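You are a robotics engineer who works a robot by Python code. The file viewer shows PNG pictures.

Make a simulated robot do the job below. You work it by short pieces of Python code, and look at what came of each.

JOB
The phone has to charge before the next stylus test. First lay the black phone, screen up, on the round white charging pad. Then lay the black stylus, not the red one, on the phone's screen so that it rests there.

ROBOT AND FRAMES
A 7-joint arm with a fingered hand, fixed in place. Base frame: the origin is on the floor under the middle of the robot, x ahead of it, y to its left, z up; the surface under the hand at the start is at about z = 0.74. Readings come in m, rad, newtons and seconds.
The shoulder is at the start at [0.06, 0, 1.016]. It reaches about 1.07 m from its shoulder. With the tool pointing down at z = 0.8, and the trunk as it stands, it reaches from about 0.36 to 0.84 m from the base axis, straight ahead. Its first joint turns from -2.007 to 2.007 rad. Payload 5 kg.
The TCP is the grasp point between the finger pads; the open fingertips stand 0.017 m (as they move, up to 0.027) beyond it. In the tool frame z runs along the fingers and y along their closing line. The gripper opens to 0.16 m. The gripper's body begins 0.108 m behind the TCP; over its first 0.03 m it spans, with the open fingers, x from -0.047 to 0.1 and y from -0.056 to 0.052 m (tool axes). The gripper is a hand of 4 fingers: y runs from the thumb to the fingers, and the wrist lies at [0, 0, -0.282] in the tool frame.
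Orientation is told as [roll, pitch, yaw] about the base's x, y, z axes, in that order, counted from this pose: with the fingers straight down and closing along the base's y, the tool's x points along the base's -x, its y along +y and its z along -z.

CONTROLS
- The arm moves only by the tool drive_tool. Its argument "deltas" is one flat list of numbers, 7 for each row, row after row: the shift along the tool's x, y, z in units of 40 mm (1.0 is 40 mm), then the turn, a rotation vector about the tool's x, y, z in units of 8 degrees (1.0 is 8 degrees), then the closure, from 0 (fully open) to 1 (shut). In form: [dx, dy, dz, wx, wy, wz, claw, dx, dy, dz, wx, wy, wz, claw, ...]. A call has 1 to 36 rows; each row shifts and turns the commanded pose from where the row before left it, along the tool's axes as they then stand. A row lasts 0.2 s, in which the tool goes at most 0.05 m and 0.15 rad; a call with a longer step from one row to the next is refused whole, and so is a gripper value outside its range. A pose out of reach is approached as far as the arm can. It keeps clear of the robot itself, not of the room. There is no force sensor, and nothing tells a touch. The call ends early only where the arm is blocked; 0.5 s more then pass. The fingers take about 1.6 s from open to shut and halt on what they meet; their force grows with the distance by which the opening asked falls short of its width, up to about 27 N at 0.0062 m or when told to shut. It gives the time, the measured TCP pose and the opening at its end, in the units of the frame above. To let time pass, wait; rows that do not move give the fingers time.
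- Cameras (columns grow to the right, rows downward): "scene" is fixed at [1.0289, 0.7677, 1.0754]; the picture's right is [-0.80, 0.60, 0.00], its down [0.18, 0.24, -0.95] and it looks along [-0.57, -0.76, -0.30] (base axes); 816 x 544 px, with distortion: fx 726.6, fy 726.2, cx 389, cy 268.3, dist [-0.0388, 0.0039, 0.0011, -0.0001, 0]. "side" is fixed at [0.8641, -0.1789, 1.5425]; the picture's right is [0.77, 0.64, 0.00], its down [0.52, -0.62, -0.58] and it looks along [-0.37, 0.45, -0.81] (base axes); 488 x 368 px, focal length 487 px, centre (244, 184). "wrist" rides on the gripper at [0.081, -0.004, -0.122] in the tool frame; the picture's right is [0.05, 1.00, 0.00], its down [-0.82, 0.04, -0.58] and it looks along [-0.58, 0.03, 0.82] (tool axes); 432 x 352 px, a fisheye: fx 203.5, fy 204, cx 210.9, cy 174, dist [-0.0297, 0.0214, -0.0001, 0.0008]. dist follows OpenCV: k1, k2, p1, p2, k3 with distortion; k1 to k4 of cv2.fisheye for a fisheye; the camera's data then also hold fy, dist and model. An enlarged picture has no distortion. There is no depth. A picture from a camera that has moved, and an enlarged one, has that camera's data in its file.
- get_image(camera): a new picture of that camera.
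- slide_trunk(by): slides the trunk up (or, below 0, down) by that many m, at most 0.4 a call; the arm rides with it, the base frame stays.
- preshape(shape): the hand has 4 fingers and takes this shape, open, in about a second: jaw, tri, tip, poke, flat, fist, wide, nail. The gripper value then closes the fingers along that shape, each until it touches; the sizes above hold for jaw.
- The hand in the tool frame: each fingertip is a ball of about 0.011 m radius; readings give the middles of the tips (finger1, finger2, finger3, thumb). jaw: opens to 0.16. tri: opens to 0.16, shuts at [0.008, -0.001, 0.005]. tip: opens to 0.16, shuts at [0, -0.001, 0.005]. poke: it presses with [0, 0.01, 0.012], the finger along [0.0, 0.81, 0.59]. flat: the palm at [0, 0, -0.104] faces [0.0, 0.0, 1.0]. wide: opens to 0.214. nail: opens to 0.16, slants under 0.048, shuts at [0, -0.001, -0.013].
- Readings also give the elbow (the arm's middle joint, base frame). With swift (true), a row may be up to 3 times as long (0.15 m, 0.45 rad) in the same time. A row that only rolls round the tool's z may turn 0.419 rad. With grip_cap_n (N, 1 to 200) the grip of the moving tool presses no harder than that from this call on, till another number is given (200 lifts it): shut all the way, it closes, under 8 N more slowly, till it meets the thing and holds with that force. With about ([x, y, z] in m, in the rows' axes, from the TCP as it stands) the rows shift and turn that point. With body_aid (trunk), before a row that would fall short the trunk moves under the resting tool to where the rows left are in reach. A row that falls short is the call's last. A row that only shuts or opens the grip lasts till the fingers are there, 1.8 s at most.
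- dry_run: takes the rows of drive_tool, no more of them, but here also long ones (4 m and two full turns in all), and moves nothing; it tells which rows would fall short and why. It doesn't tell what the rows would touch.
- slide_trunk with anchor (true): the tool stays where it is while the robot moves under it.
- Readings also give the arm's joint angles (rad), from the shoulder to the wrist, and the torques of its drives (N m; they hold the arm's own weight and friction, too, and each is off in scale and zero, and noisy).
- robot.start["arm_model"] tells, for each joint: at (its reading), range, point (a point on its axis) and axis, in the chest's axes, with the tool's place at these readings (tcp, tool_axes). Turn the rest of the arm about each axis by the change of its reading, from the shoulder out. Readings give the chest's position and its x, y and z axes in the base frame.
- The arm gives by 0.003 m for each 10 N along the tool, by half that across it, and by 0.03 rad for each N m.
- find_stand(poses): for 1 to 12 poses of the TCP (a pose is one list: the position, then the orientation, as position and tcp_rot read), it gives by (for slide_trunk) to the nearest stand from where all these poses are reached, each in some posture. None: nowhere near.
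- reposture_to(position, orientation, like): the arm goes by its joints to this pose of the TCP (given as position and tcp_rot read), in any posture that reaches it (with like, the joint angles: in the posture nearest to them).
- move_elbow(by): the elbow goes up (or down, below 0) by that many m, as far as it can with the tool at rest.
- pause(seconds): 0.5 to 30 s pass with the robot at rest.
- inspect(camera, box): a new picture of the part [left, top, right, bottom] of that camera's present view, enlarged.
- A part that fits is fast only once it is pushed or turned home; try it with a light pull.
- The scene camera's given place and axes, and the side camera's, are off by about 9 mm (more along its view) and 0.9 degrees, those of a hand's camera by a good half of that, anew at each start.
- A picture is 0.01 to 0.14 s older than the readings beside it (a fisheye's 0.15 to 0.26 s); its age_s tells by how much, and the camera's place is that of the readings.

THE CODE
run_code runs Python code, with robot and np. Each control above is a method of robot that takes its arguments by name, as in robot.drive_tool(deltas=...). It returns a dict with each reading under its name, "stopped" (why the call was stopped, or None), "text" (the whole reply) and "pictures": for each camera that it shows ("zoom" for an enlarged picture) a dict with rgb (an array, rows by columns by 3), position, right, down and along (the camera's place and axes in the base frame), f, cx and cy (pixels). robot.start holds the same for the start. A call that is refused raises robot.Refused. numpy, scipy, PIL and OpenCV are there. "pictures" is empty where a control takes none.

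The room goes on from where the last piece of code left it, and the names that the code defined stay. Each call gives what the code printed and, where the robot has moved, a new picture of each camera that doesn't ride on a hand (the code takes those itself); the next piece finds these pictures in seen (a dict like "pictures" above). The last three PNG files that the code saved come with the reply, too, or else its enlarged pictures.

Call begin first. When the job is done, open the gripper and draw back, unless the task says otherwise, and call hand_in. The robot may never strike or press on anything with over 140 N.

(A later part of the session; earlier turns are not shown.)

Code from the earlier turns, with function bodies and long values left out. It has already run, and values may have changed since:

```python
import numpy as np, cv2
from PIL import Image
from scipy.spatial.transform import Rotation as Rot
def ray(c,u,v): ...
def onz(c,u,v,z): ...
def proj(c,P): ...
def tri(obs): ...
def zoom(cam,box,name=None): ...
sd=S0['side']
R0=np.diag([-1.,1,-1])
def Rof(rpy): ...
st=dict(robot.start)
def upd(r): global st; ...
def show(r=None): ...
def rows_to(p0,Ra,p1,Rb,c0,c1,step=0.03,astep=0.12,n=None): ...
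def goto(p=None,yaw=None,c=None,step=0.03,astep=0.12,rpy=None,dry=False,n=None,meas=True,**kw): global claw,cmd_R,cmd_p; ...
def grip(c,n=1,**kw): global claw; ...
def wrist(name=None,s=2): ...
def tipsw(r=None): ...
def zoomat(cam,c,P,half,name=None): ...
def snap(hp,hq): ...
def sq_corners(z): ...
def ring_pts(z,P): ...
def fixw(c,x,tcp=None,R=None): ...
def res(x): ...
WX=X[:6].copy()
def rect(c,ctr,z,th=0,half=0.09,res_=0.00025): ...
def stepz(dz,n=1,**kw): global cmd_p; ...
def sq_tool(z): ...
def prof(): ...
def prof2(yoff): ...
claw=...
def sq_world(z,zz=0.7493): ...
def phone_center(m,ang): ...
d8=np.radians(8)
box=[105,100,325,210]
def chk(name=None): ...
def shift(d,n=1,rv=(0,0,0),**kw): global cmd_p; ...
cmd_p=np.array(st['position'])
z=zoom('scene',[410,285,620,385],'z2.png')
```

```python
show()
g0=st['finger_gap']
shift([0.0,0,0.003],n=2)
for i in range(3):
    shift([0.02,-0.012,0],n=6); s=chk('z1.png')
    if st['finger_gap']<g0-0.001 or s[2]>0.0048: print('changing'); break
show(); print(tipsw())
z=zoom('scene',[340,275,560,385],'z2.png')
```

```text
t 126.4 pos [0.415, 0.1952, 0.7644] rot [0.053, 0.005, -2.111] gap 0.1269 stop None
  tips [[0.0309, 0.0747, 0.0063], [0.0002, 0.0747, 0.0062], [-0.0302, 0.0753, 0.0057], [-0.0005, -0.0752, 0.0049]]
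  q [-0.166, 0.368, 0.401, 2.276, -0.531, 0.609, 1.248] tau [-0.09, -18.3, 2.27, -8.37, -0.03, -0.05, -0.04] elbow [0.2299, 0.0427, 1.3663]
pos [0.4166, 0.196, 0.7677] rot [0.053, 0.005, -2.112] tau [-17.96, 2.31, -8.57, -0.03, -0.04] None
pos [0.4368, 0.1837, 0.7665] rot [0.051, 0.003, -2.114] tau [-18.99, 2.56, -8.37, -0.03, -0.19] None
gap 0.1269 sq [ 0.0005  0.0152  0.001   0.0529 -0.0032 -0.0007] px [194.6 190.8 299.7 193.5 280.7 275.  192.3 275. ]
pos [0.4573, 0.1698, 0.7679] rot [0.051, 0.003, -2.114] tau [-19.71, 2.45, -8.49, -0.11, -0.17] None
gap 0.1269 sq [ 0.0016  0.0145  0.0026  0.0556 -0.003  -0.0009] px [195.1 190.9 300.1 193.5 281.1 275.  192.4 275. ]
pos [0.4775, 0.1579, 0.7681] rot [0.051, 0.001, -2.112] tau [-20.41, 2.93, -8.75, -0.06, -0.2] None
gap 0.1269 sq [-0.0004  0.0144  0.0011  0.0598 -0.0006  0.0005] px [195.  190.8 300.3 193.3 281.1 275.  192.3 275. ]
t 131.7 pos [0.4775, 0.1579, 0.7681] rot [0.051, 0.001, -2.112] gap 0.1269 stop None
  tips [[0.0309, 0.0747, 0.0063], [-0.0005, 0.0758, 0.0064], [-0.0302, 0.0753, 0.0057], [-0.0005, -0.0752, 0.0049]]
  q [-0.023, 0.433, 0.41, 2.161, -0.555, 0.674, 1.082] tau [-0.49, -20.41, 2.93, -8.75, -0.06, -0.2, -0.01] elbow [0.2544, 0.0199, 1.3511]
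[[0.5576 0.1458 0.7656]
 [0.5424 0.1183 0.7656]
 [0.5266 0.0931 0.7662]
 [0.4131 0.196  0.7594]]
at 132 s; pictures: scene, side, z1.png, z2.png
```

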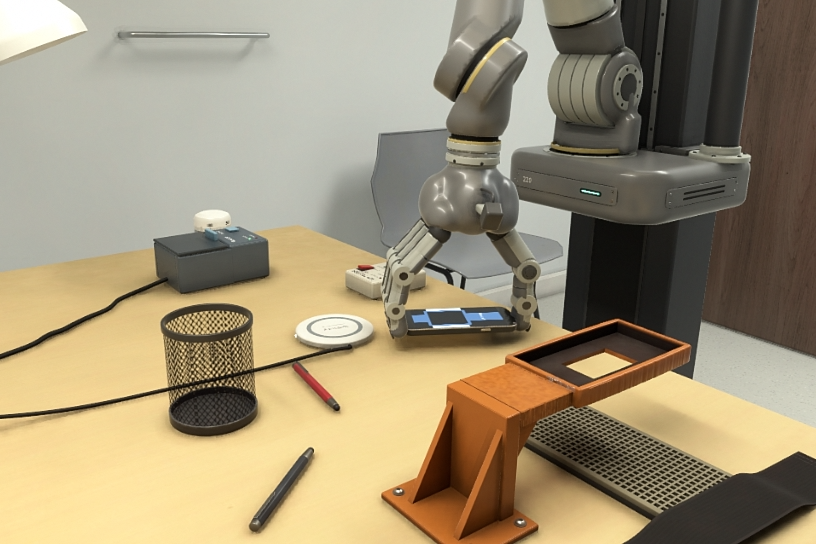

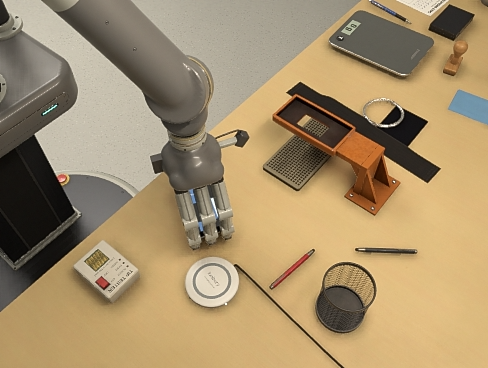

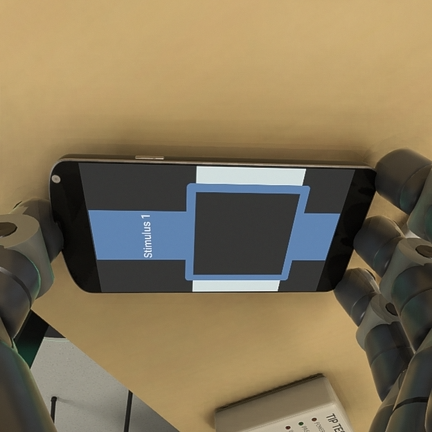

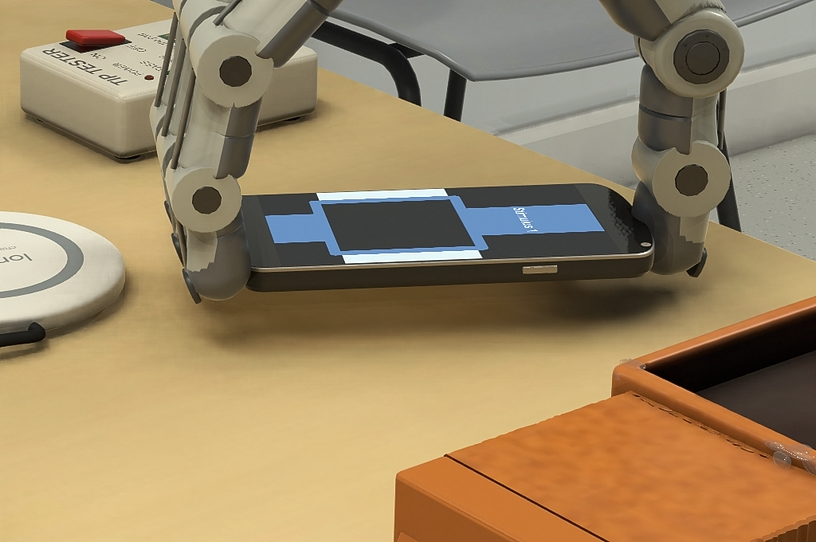

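```python
shift([0,0,0.004],n=3)
T=np.array([0.5922,0.0646,0.772]); p=np.array(st['position']); d=T-p; d[2]=0
for i in range(4):
    shift(d/4,n=9); s=chk('z1.png')
    if st['finger_gap']<g0-0.001 or s[2]>0.0048: print('changing'); break
show(); print(tipsw())
z=zoom('scene',[240,275,440,385],'z2.png')
z=zoom('side',[150,225,280,335],'z3.png')
```

```text
pos [0.4779, 0.1586, 0.7718] rot [0.052, 0.005, -2.111] tau [-20.41, 2.67, -9.06, -0.06, -0.05] None
pos [0.5046, 0.1354, 0.7716] rot [0.05, 0.006, -2.111] tau [-21.8, 2.73, -9.28, -0.11, -0.03] None
gap 0.1269 sq [ 0.0003  0.0165  0.0015  0.0575 -0.0044  0.0033] px [195.  190.9 300.3 193.  281.2 275.  192.3 275. ]
pos [0.5353, 0.1107, 0.7707] rot [0.05, 0.004, -2.109] tau [-22.91, 2.79, -9.21, -0.13, -0.24] None
gap 0.1269 sq [ 0.0008  0.0139  0.0027  0.0563 -0.0047  0.0058] px [195.1 190.9 300.1 193.4 281.  275.  192.4 275. ]
pos [0.5639, 0.0891, 0.7726] rot [0.05, 0.006, -2.109] tau [-23.61, 3.21, -9.64, -0.07, -0.11] None
gap 0.1269 sq [-0.0011  0.0162  0.0036  0.0546 -0.006   0.0042] px [195.1 190.9 300.1 193.5 281.1 275.  192.4 275. ]
pos [0.5933, 0.0619, 0.7717] rot [0.05, 0.004, -2.111] tau [-24.86, 3.25, -9.95, -0.1, -0.21] None
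gap 0.1269 sq [ 0.0003  0.013   0.0034  0.0557 -0.0047  0.0042] px [195.1 190.9 300.1 193.5 281.1 275.  192.4 275. ]
t 141.4 pos [0.5933, 0.0619, 0.7717] rot [0.05, 0.004, -2.111] gap 0.1269 stop None
  tips [[0.0309, 0.0747, 0.0063], [-0.0005, 0.0758, 0.0064], [-0.0302, 0.0753, 0.0057], [-0.0005, -0.0752, 0.0049]]
  q [0.157, 0.583, 0.36, 1.874, -0.564, 0.817, 0.738] tau [-0.62, -24.86, 3.25, -9.95, -0.1, -0.21, 0.01] elbow [0.3061, -0.0235, 1.3191]
[[ 0.6735  0.0499  0.7693]
 [ 0.6582  0.0224  0.7691]
 [ 0.6425 -0.0028  0.7696]
 [ 0.5289  0.1     0.763 ]]
at 141 s; pictures: scene, side, z1.png, z2.png, z3.png
```

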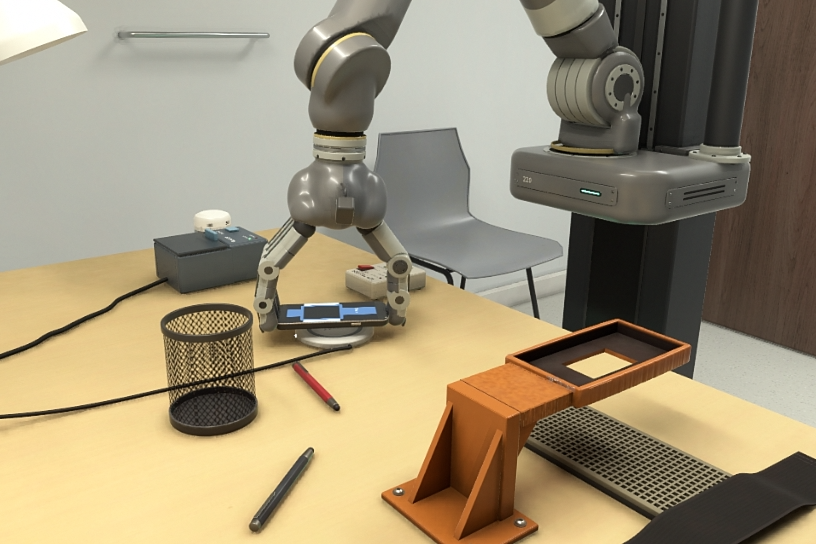

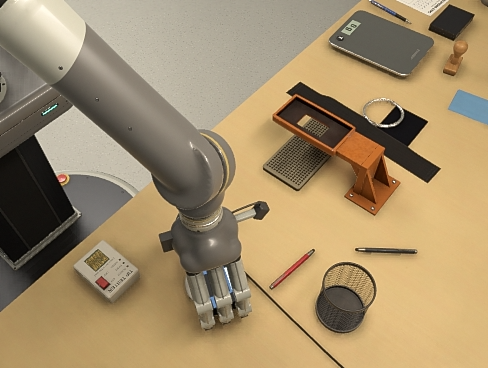

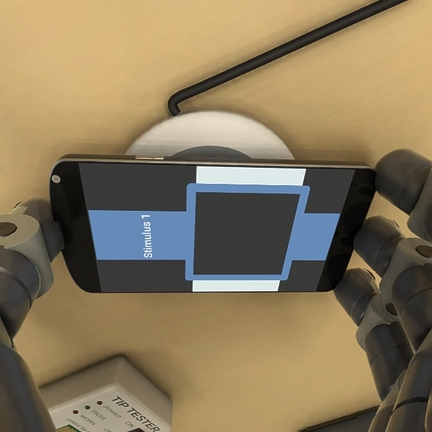

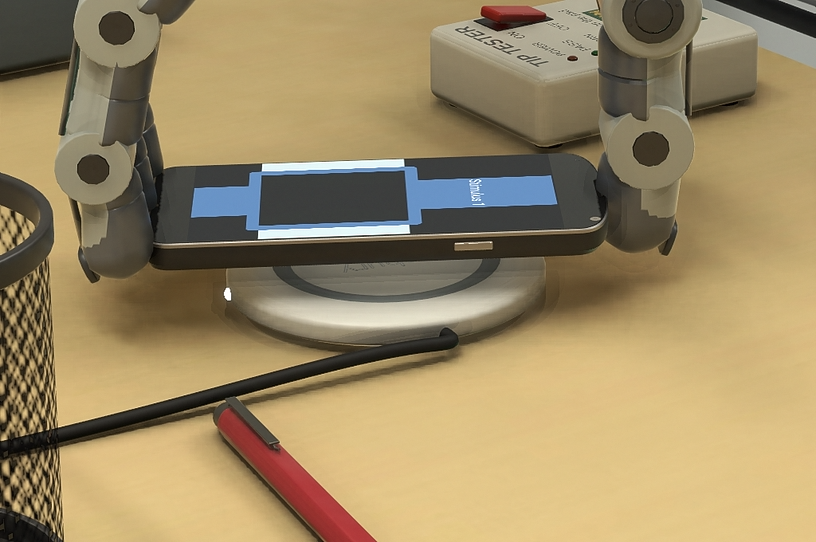

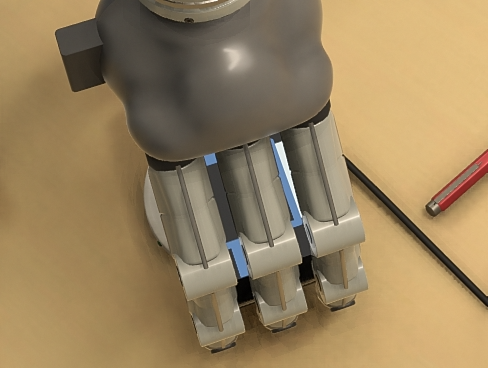

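```python
shift([-0.001,0.002,-0.003],n=4)
for i in range(7):
    r=shift([0,0,-0.0012],n=1); s=chk()
    if r['position'][2]<0.7632 or r['joint torques'][1]>-23.8: break
print(tipsw())
z=zoom('scene',[250,285,420,375],'z2.png')
```

```text
pos [0.5915, 0.0666, 0.7676] rot [0.05, 0.006, -2.109] tau [-25.07, 3.02, -9.69, -0.16, -0.2] None
pos [0.5918, 0.0661, 0.7678] rot [0.05, 0.006, -2.109] tau [-24.78, 3.11, -10.03, -0.09, -0.25] None
gap 0.1269 sq [-0.0008  0.0161  0.0017  0.0537 -0.0082  0.0053] px [195.1 190.9 300.1 193.5 281.1 275.  192.4 275. ]
pos [0.5933, 0.0668, 0.7659] rot [0.05, 0.006, -2.109] tau [-24.65, 3.06, -10.0, -0.12, -0.23] None
gap 0.1269 sq [-0.0007  0.0139  0.0002  0.0679 -0.0014  0.0058] px [195.3 190.9 300.1 193.5 281.2 274.2 192.3 275.4]
pos [0.591, 0.0658, 0.7647] rot [0.05, 0.006, -2.109] tau [-25.33, 3.31, -9.76, -0.02, -0.26] None
gap 0.1269 sq [-0.0004  0.0156  0.002   0.0624 -0.0027  0.0059] px [195.  191.  300.5 192.8 281.2 275.  192.2 275. ]
pos [0.5925, 0.066, 0.7644] rot [0.05, 0.006, -2.109] tau [-24.8, 3.08, -10.08, -0.1, -0.26] None
gap 0.1269 sq [-0.0013  0.0154  0.0033  0.0561  0.0108  0.0043] px [195.5 191.2 300.  193.4 281.1 274.  192.4 274. ]
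pos [0.5914, 0.0661, 0.7628] rot [0.05, 0.006, -2.109] tau [-25.04, 3.18, -10.02, -0.09, -0.22] None
gap 0.1269 sq [-0.0007  0.0154  0.002   0.0599 -0.005   0.0063] px [195.2 190.9 300.1 193.4 281.1 274.7 192.4 275.2]
[[0.6716 0.0542 0.7604]
 [0.6564 0.0267 0.7602]
 [0.6407 0.0015 0.7607]
 [0.5269 0.1041 0.7541]]
at 145 s; pictures: scene, side, z2.png
```

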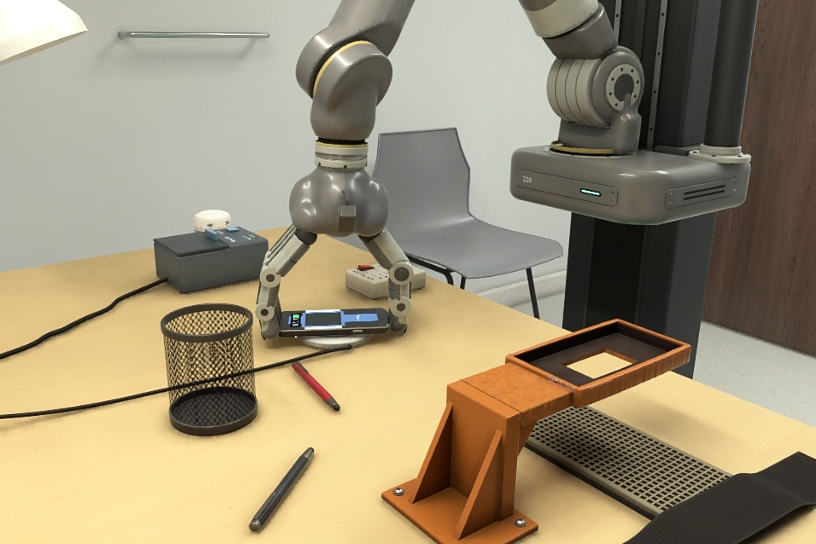

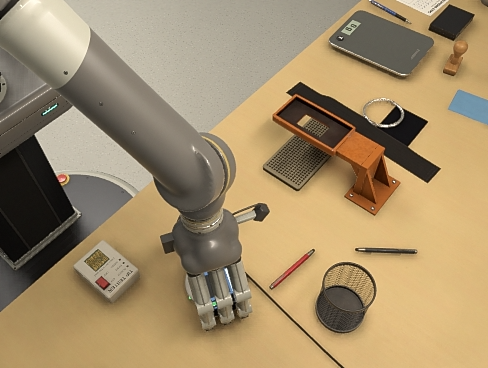

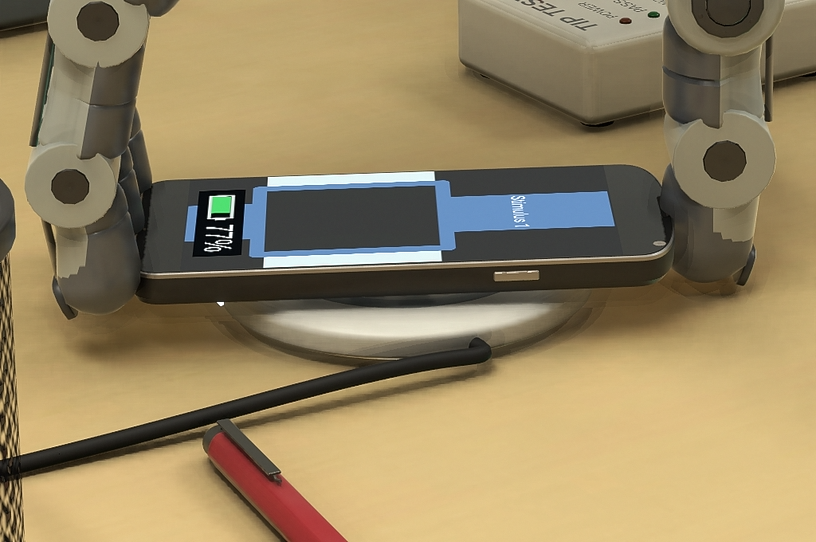

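```python
for i in range(4):
    r=shift([0,0,-0.0008],n=1); s=chk()
    if r['joint torques'][1]>-24.1: break
print(tipsw())
z=zoom('scene',[250,285,420,375],'z1.png')
```

```text
pos [0.591, 0.066, 0.7633] rot [0.05, 0.006, -2.109] tau [-25.65, 3.05, -9.46, -0.12, -0.23] None
gap 0.1269 sq [ 0.      0.0138  0.0026  0.0544 -0.0049  0.0049] px [195.1 190.8 300.3 193.4 281.1 275.  192.4 275. ]
pos [0.5915, 0.0663, 0.7625] rot [0.05, 0.006, -2.109] tau [-24.95, 3.05, -9.98, -0.09, -0.24] None
gap 0.1269 sq [ 0.0003  0.014   0.0031  0.0551 -0.0054  0.0045] px [195.1 190.8 300.3 193.4 281.  275.  192.4 275. ]
pos [0.5917, 0.0664, 0.762] rot [0.052, 0.005, -2.111] tau [-24.53, 2.96, -9.78, -0.14, -0.29] None
gap 0.1269 sq [-0.0005  0.0147  0.0031  0.0562 -0.0043  0.0038] px [195.1 190.8 300.3 193.3 281.1 275.  192.4 275. ]
pos [0.5922, 0.0671, 0.761] rot [0.052, 0.004, -2.111] tau [-24.08, 3.05, -9.81, -0.07, -0.19] None
gap 0.1269 sq [-0.0014  0.0147  0.0024  0.0564 -0.0065  0.0051] px [195.2 190.8 300.1 193.5 281.  275.  192.4 275. ]
[[0.6724 0.0551 0.7587]
 [0.6572 0.0276 0.7585]
 [0.6414 0.0024 0.7591]
 [0.5278 0.1052 0.7522]]
at 147 s; pictures: scene, side, z1.png
```

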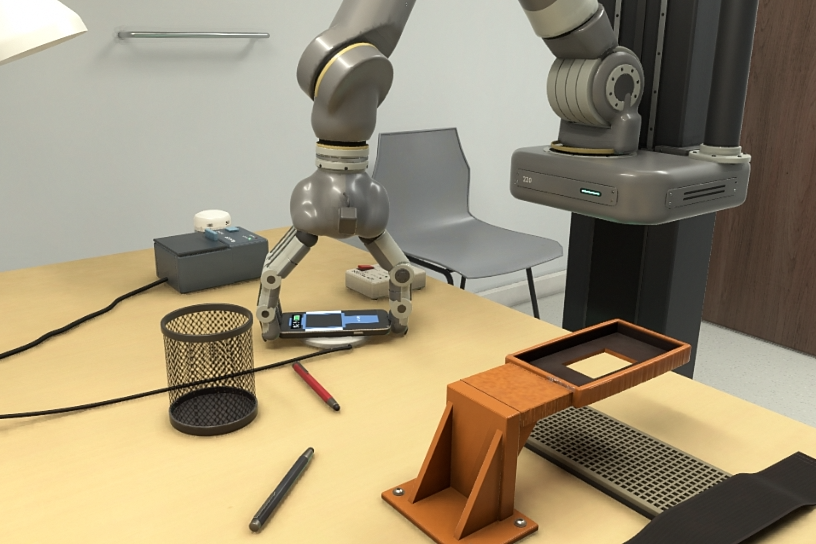

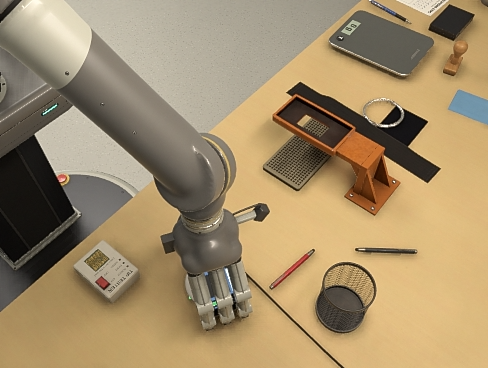

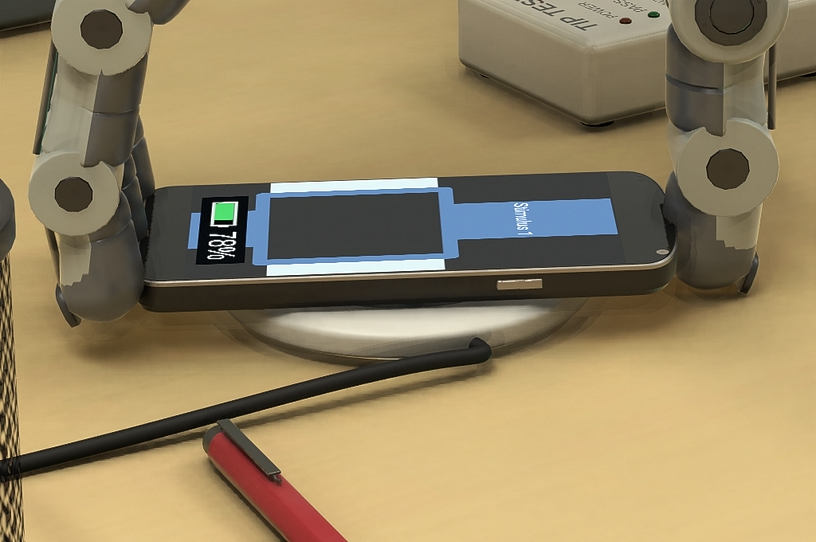

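```python
r=upd(robot.drive_tool(deltas=[v for c in (0.22,0.19,0.16,0.13,0.10,0.07,0.04) for v in (0,0,0,0,0,0,c)])); claw=0.04
grip(0.04,n=2); show()
chk()
shift([0,0,0.02],n=4); 
goto([0.592,0.066,0.84],yaw=-121); upd(robot.pause(seconds=0.6))
w=wrist('w.png'); zph=zoomat('wrist',w,[0.593,0.064,0.759],65,'z1.png')
m,ang,h=sq_world(zph,0.7595); ang+=90; C=phone_center(m,ang); print(C,ang,h)
z=zoom('scene',[250,285,420,375],'z2.png')
```

```text
t 150.3 pos [0.5908, 0.0669, 0.7614] rot [0.05, 0.007, -2.111] gap 0.1543 stop None
  tips [[0.0292, 0.0883, 0.0064], [0.0, 0.0867, 0.0059], [-0.0305, 0.088, 0.0065], [-0.0001, -0.0899, 0.0043]]
  q [0.145, 0.6, 0.351, 1.878, -0.565, 0.791, 0.757] tau [-0.23, -24.25, 3.19, -9.18, -0.07, -0.15, -0.07] elbow [0.3077, -0.0242, 1.3152]
gap 0.1543 sq [-0.0008  0.0155  0.0024  0.0612 -0.0089  0.0023] px [195.5 191.7 301.  193.5 282.  276.  192.5 276. ]
pos [0.5905, 0.0664, 0.7798] rot [0.05, 0.005, -2.111] tau [-23.8, 2.85, -9.8, -0.16, -0.05] None
[0.5923 0.0645 0.7595] 58.96627172683745 0.021666452234702448
at 153 s; pictures: scene, side, w.png, z1.png, z2.png
```

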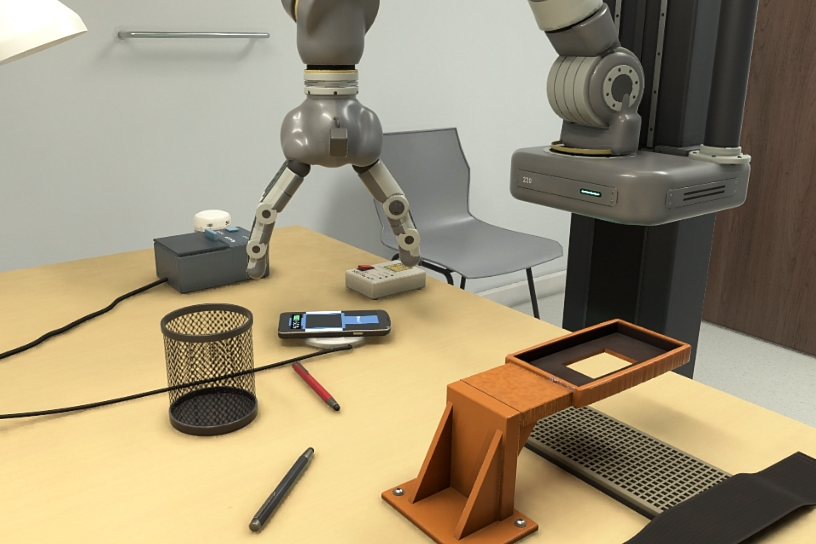

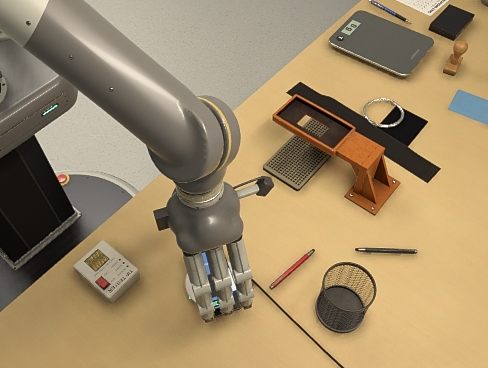

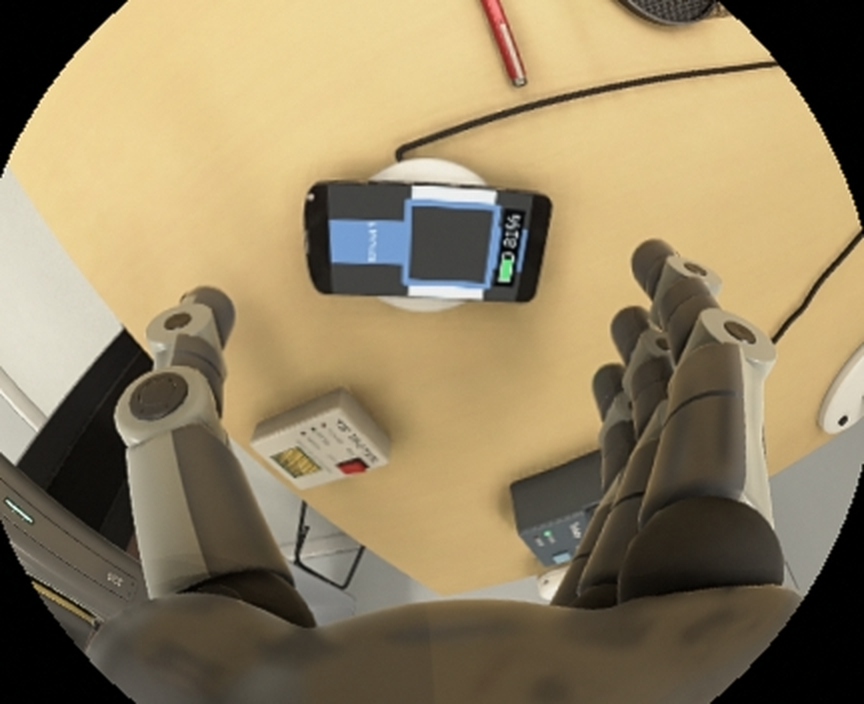

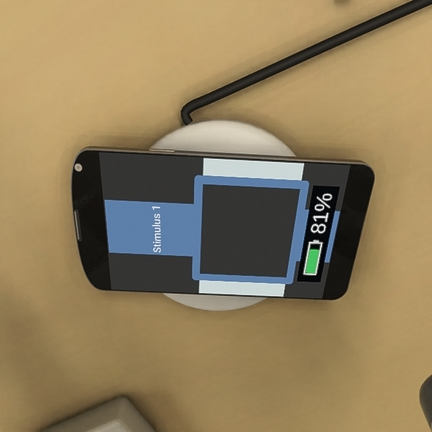

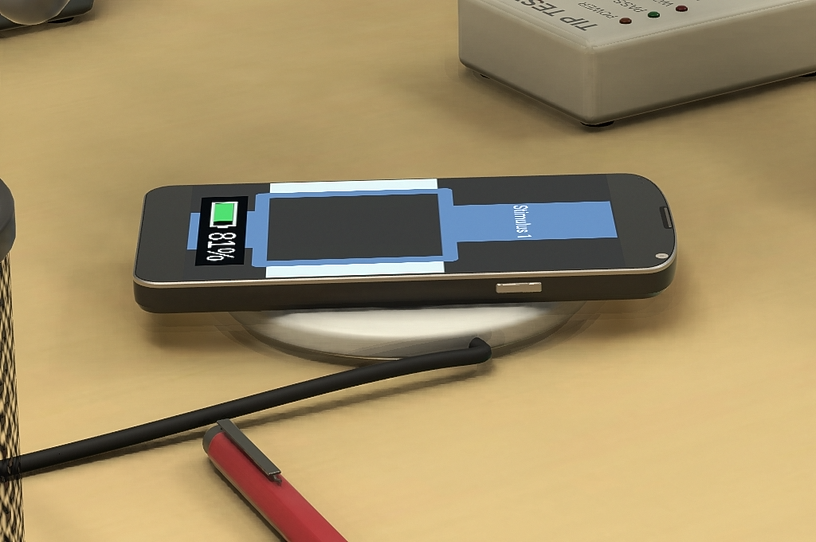

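```python
PHONE=C.copy(); PHANG=ang
goto([0.60,0.12,0.93],yaw=-130,c=0.0)
goto([0.72,0.27,0.92],yaw=-142); upd(robot.pause(seconds=0.6)); show()
w=wrist('w.png'); w['R']=Rof(st['tcp_rot']); w['tcp']=np.array(st['position']); wS=w
zs1=zoomat('wrist',w,[0.795,0.315,0.745],50,'z1.png')
Image.fromarray(rect(fixw(w,WX),[0.78,0.28],0.7445,0,half=0.2,res_=0.0005)).save('a.png')
def leanR(yaw,lean,roll=0):
    return Rof([0,0,np.radians(yaw)])@Rot.from_rotvec([0,np.radians(lean),0]).as_matrix()@Rot.from_rotvec([np.radians(roll),0,0]).as_matrix()
def rpy_of(R): return Rot.from_matrix(R@R0.T).as_euler('xyz')
for lean in (0,4,8,12):
    R=leanR(-142,lean); print(lean,R[:,2]); goto([0.795,0.315,0.741],rpy=rpy_of(R),dry=True)
print(robot.find_stand(poses=[[0.795,0.315,0.741,0,0,np.radians(-142)]])['text'])
```

```text
t 156.9 pos [0.7188, 0.2714, 0.9182] rot [-0.001, 0.003, -2.474] gap 0.1592 stop None
  tips [[0.0295, 0.0908, 0.0058], [0.0003, 0.0906, 0.0068], [-0.0304, 0.0907, 0.0058], [0.0005, -0.0927, 0.0042]]
  q [-0.244, 0.883, 0.323, 0.897, -0.752, 1.669, 0.901] tau [-0.13, -33.57, 3.11, -12.2, -0.02, -0.12, 0.0] elbow [0.3694, 0.0892, 1.2312]
0 [ 0.  0. -1.]
would fall short: row 6, 7 (row 6: the arm is stretched; short by 0.009 m and 0.0 rad; no clear posture reaches the last pose from here; it does with the tool turned by [0.314, -0.419, 0.0] rad about the base axes; with body_aid the robot looks for a place from which the rows are in reach)
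fingertips at the last pose, as now bent (base frame): [[0.875, 0.26, 0.737], [0.85, 0.242, 0.737], [0.827, 0.223, 0.737], [0.738, 0.387, 0.739]]
4 [ 0.055   0.0429 -0.9976]
every row is in reach
fingertips at the last pose, as now bent (base frame): [[0.875, 0.26, 0.739], [0.851, 0.243, 0.737], [0.828, 0.224, 0.735], [0.739, 0.387, 0.739]]
8 [ 0.1097  0.0857 -0.9903]
every row is in reach
fingertips at the last pose, as now bent (base frame): [[0.875, 0.26, 0.741], [0.851, 0.243, 0.737], [0.828, 0.224, 0.733], [0.739, 0.387, 0.739]]
12 [ 0.1638  0.128  -0.9781]
every row is in reach
fingertips at the last pose, as now bent (base frame): [[0.875, 0.26, 0.743], [0.851, 0.243, 0.737], [0.829, 0.224, 0.731], [0.739, 0.388, 0.739]]
by: None
at 157 s; pictures: scene, side, w.png, z1.png, a.png
```

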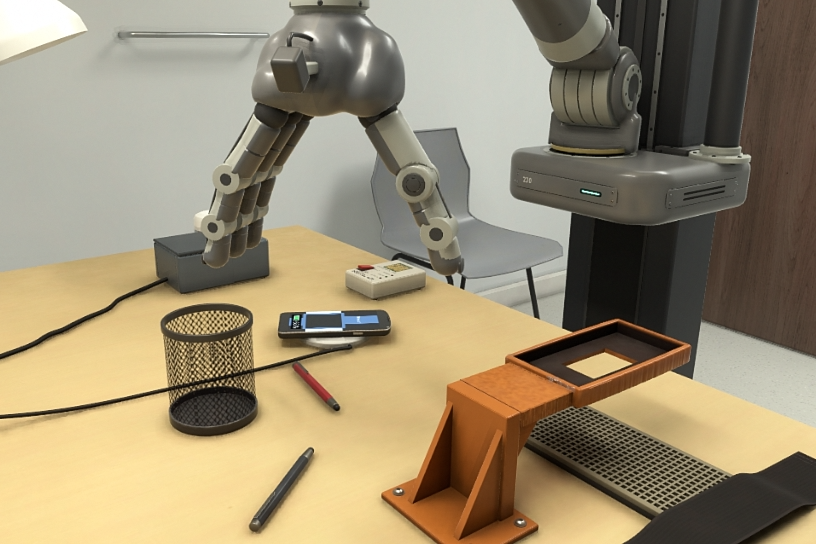

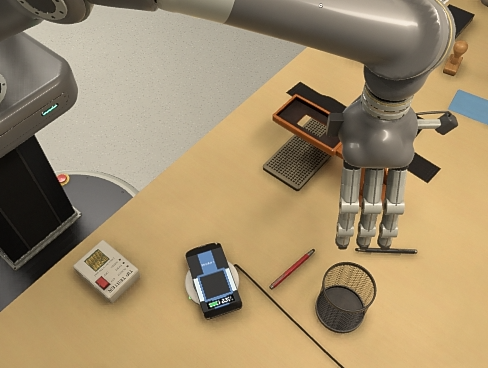

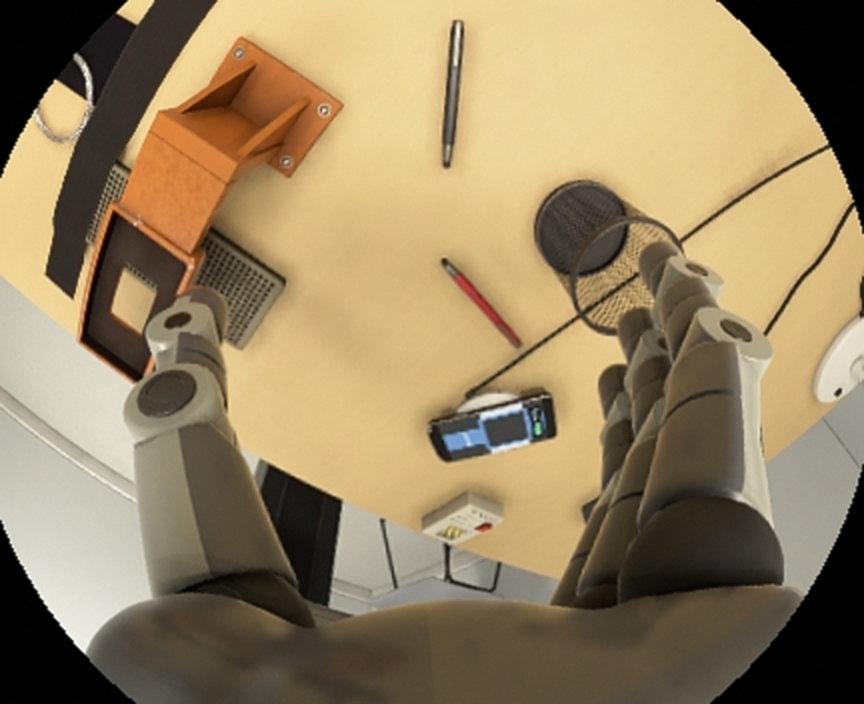

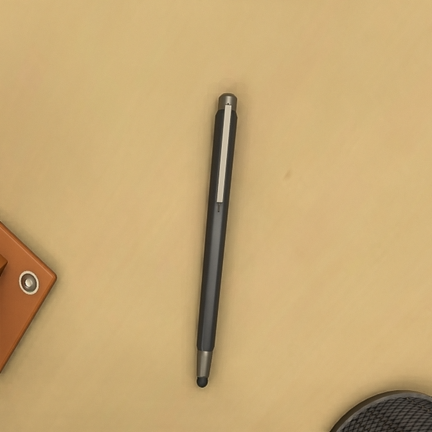

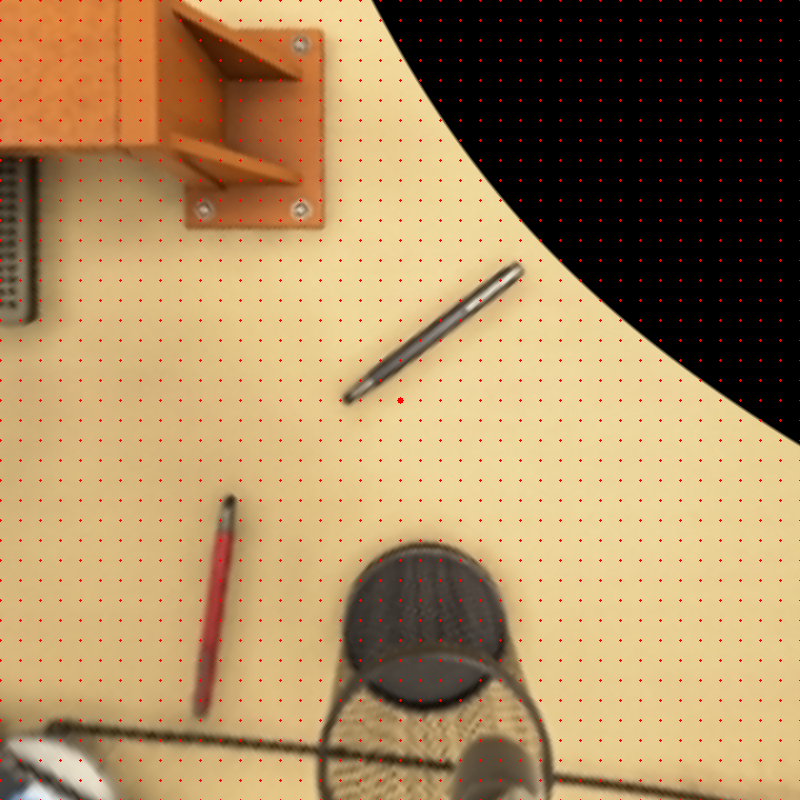

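```python
A=fixw(zs1,WX); Pt=onz(A,202,388,0.7445); Pe=onz(A,229,95,0.7445); print(Pt,Pe,np.linalg.norm(Pe-Pt),np.degrees(np.arctan2(*(Pe-Pt)[1::-1])))
print(np.linalg.norm(onz(A,205,230,0.7445)-onz(A,228,231,0.7445)))
upd(robot.preshape(shape='nail')); claw=0
for c in (0.75,0.86,1.0,0.86):
    grip(c,grip_cap_n=5); grip(c,n=3); print(c,st['finger_gap'],st['fingertips'])
print(tipsw())
z=zoom('scene',[160,170,400,330],'z2.png')
w=wrist('w.png')
```

```text
[0.7514 0.2775 0.7445] [0.8406 0.3457 0.7445] 0.11220012140541832 37.3847952044216
0.010780659730623823
0.75 0.0402 [[0.0291, 0.1211, -0.0122], [-0.0004, 0.0299, -0.0116], [-0.0302, 0.1252, -0.0147], [-0.0003, -0.0332, -0.0139]]
0.86 0.0226 [[0.03, 0.121, -0.0118], [-0.0001, 0.0215, -0.0127], [-0.0301, 0.1235, -0.0127], [0.0, -0.024, -0.0135]]
1.0 0.0001 [[0.0296, 0.105, -0.0002], [-0.0003, 0.0072, -0.0126], [-0.0299, 0.1028, 0.0014], [0.0, -0.0122, -0.0137]]
0.86 0.022 [[0.0296, 0.1236, -0.015], [0.0003, 0.0222, -0.0113], [-0.0299, 0.124, -0.0147], [-0.0002, -0.0235, -0.0138]]
[[0.8185 0.1926 0.9333]
 [0.7328 0.2541 0.9296]
 [0.7721 0.1555 0.9328]
 [0.7041 0.2897 0.9321]]
at 168 s; pictures: scene, side, z2.png, w.png
```

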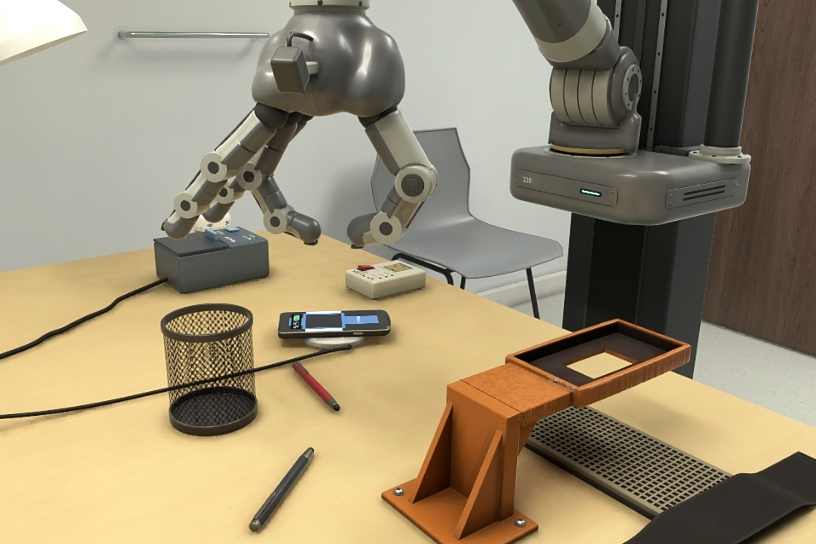

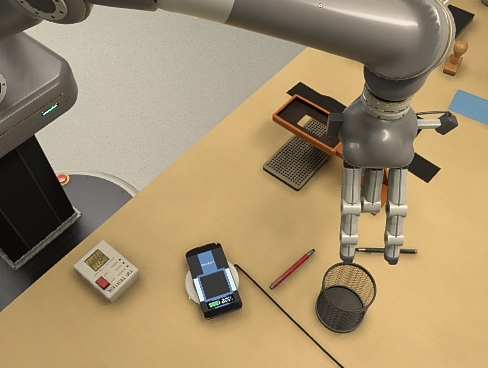

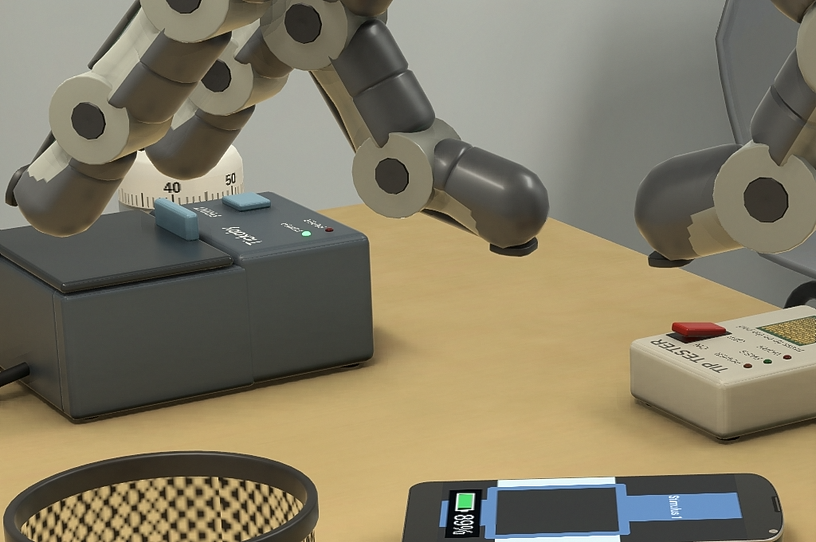

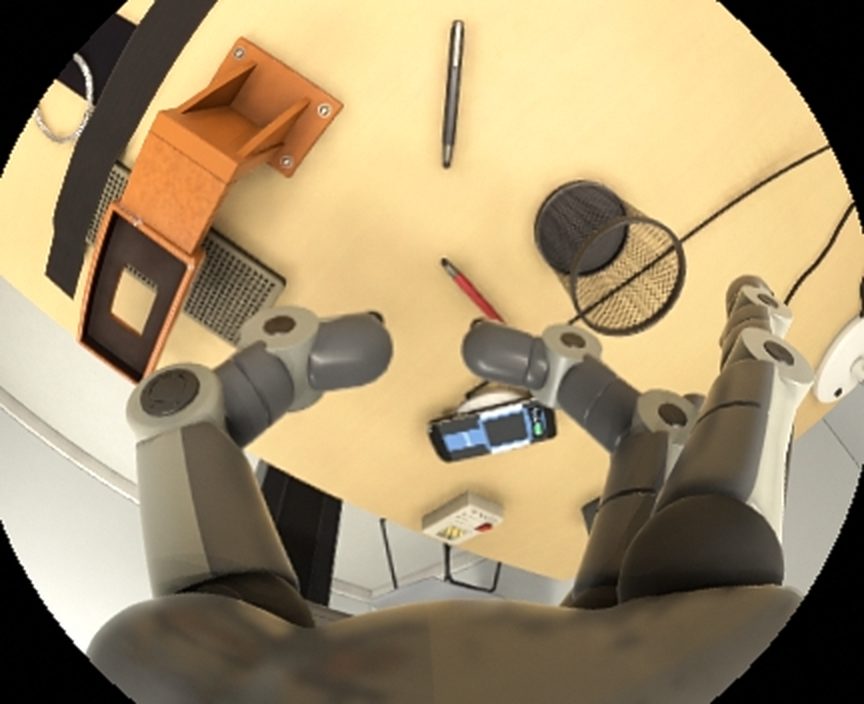

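```python
ax=(Pe-Pt)/np.linalg.norm(Pe-Pt); GS=(Pe+Pt)/2+0.002*ax; print(GS)
YS=-136.6
grip(0.84)
r=goto([GS[0],GS[1],0.86],rpy=rpy_of(leanR(YS,7)),dry=True)
if 'every row' in r['text']:
    goto([GS[0],GS[1],0.86],rpy=rpy_of(leanR(YS,7)),step=0.015); upd(robot.pause(seconds=0.5)); show(); print(tipsw())
    goto([GS[0],GS[1],0.741],rpy=rpy_of(leanR(YS,4.5)),dry=True)
    w=wrist('w.png'); zs2=zoomat('wrist',w,GS,55,'z1.png')
for p in [(73,267),(102,241),(138,269),(111,299)]: print(onz(sd,*p,0.765))
```

```text
[0.7976 0.3128 0.7445]
every row is in reach
fingertips at the last pose, as now bent (base frame): [[0.903, 0.24, 0.88], [0.813, 0.294, 0.872], [0.86, 0.199, 0.873], [0.78, 0.328, 0.875]]
t 171.6 pos [0.7977, 0.3104, 0.8609] rot [-0.005, 0.116, -2.391] gap 0.0244 stop None
  tips [[0.0296, 0.1236, -0.015], [0.0001, 0.0232, -0.0114], [-0.0299, 0.124, -0.0147], [-0.0002, -0.0253, -0.0141]]
  q [-0.328, 1.23, 0.3, 0.37, -0.778, 1.74, 0.717] tau [-0.2, -37.67, 1.97, -12.08, 0.06, -0.3, 0.01] elbow [0.4148, 0.1346, 1.108]
[[0.9023 0.2389 0.8786]
 [0.8127 0.2926 0.8721]
 [0.8594 0.1983 0.8714]
 [0.7791 0.3276 0.875 ]]
every row is in reach
fingertips at the last pose, as now bent (base frame): [[0.905, 0.244, 0.76], [0.814, 0.296, 0.753], [0.862, 0.202, 0.755], [0.781, 0.331, 0.756]]
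[ 0.3901 -0.0782  0.765 ]
[ 0.3892 -0.0115  0.765 ]
[ 0.4805 -0.008   0.765 ]
[ 0.4864 -0.075   0.765 ]
at 172 s; pictures: scene, side, w.png, z1.png
```

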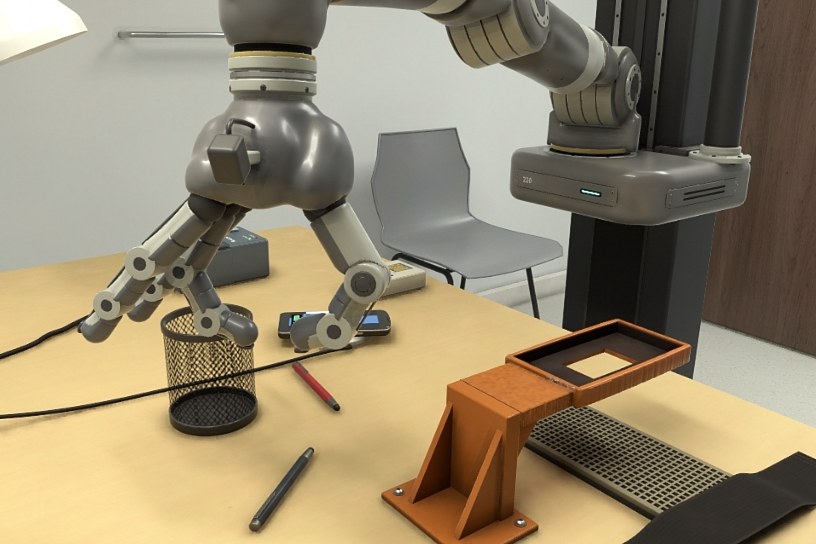

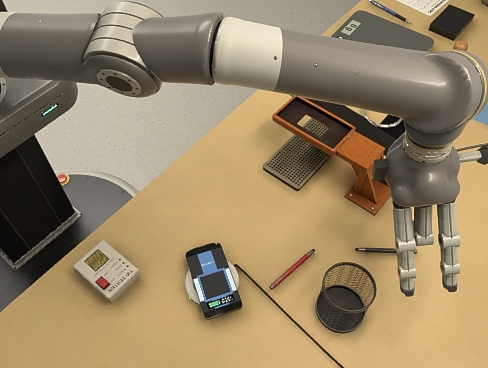

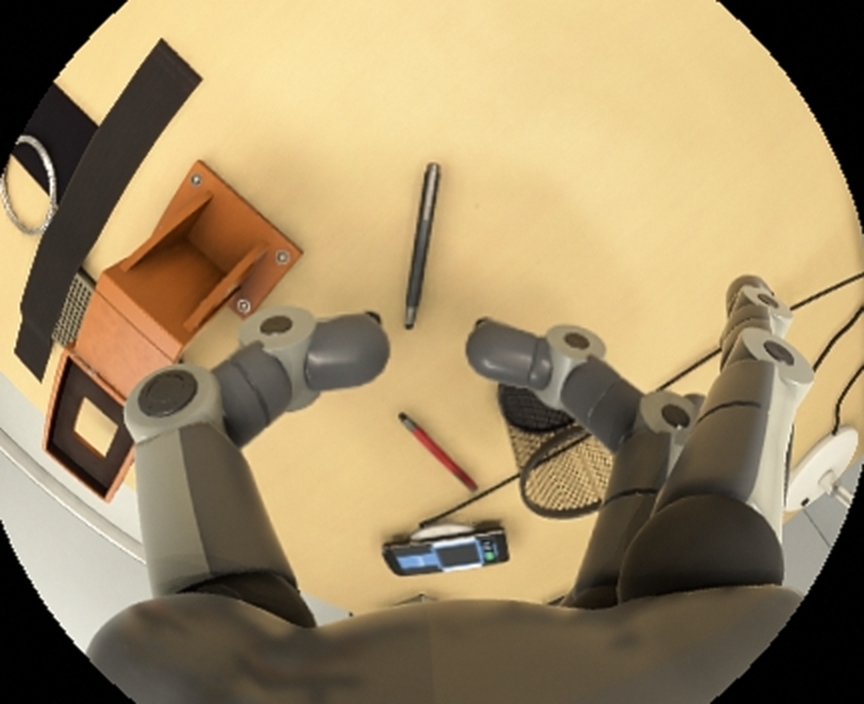

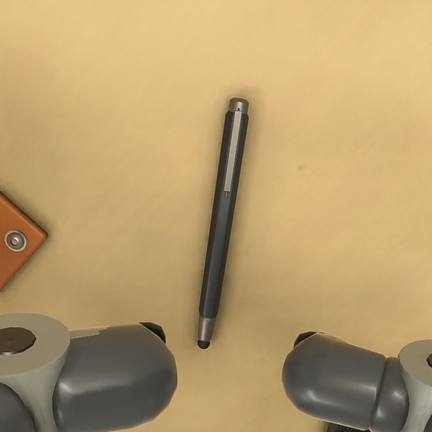

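```python
A=fixw(zs2,WX); Pt2=onz(A,203,349,0.7445); Pe2=onz(A,240,99,0.7445); print(Pt2,Pe2)
goto([GS[0],GS[1],0.79],rpy=rpy_of(leanR(YS,6)),step=0.012); show()
goto([GS[0],GS[1],0.756],rpy=rpy_of(leanR(YS,5.5)),step=0.007); upd(robot.pause(seconds=0.5)); show(); print(tipsw())
w=wrist('w.png'); zs3=zoomat('wrist',w,GS,70,'z1.png')
z=zoom('scene',[170,400,400,544],'z2.png')
```

```text
[0.7495 0.2755 0.7445] [0.8386 0.3434 0.7445]
t 173.2 pos [0.7983, 0.3131, 0.7898] rot [0.006, 0.114, -2.383] gap 0.0244 stop None
  tips [[0.0296, 0.1236, -0.015], [0.0001, 0.0232, -0.0114], [-0.0299, 0.124, -0.0147], [-0.0002, -0.0253, -0.0141]]
  q [-0.305, 1.243, 0.319, 0.536, -0.724, 1.52, 0.833] tau [-0.65, -37.21, 2.86, -12.06, 0.09, -0.34, 0.0] elbow [0.4179, 0.1265, 1.1028]
t 175.2 pos [0.7966, 0.3135, 0.7566] rot [0.002, 0.094, -2.384] gap 0.0244 stop None
  tips [[0.0296, 0.1236, -0.015], [0.0001, 0.0232, -0.0114], [-0.0299, 0.124, -0.0147], [-0.0002, -0.0253, -0.0141]]
  q [-0.316, 1.307, 0.309, 0.492, -0.721, 1.515, 0.827] tau [-0.42, -37.58, 2.45, -12.52, -0.02, -0.24, -0.04] elbow [0.423, 0.1289, 1.0816]
[[0.9019 0.243  0.7746]
 [0.8118 0.296  0.768 ]
 [0.8591 0.202  0.7687]
 [0.7781 0.3309 0.7706]]
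at 175 s; pictures: scene, side, w.png, z1.png, z2.png
```

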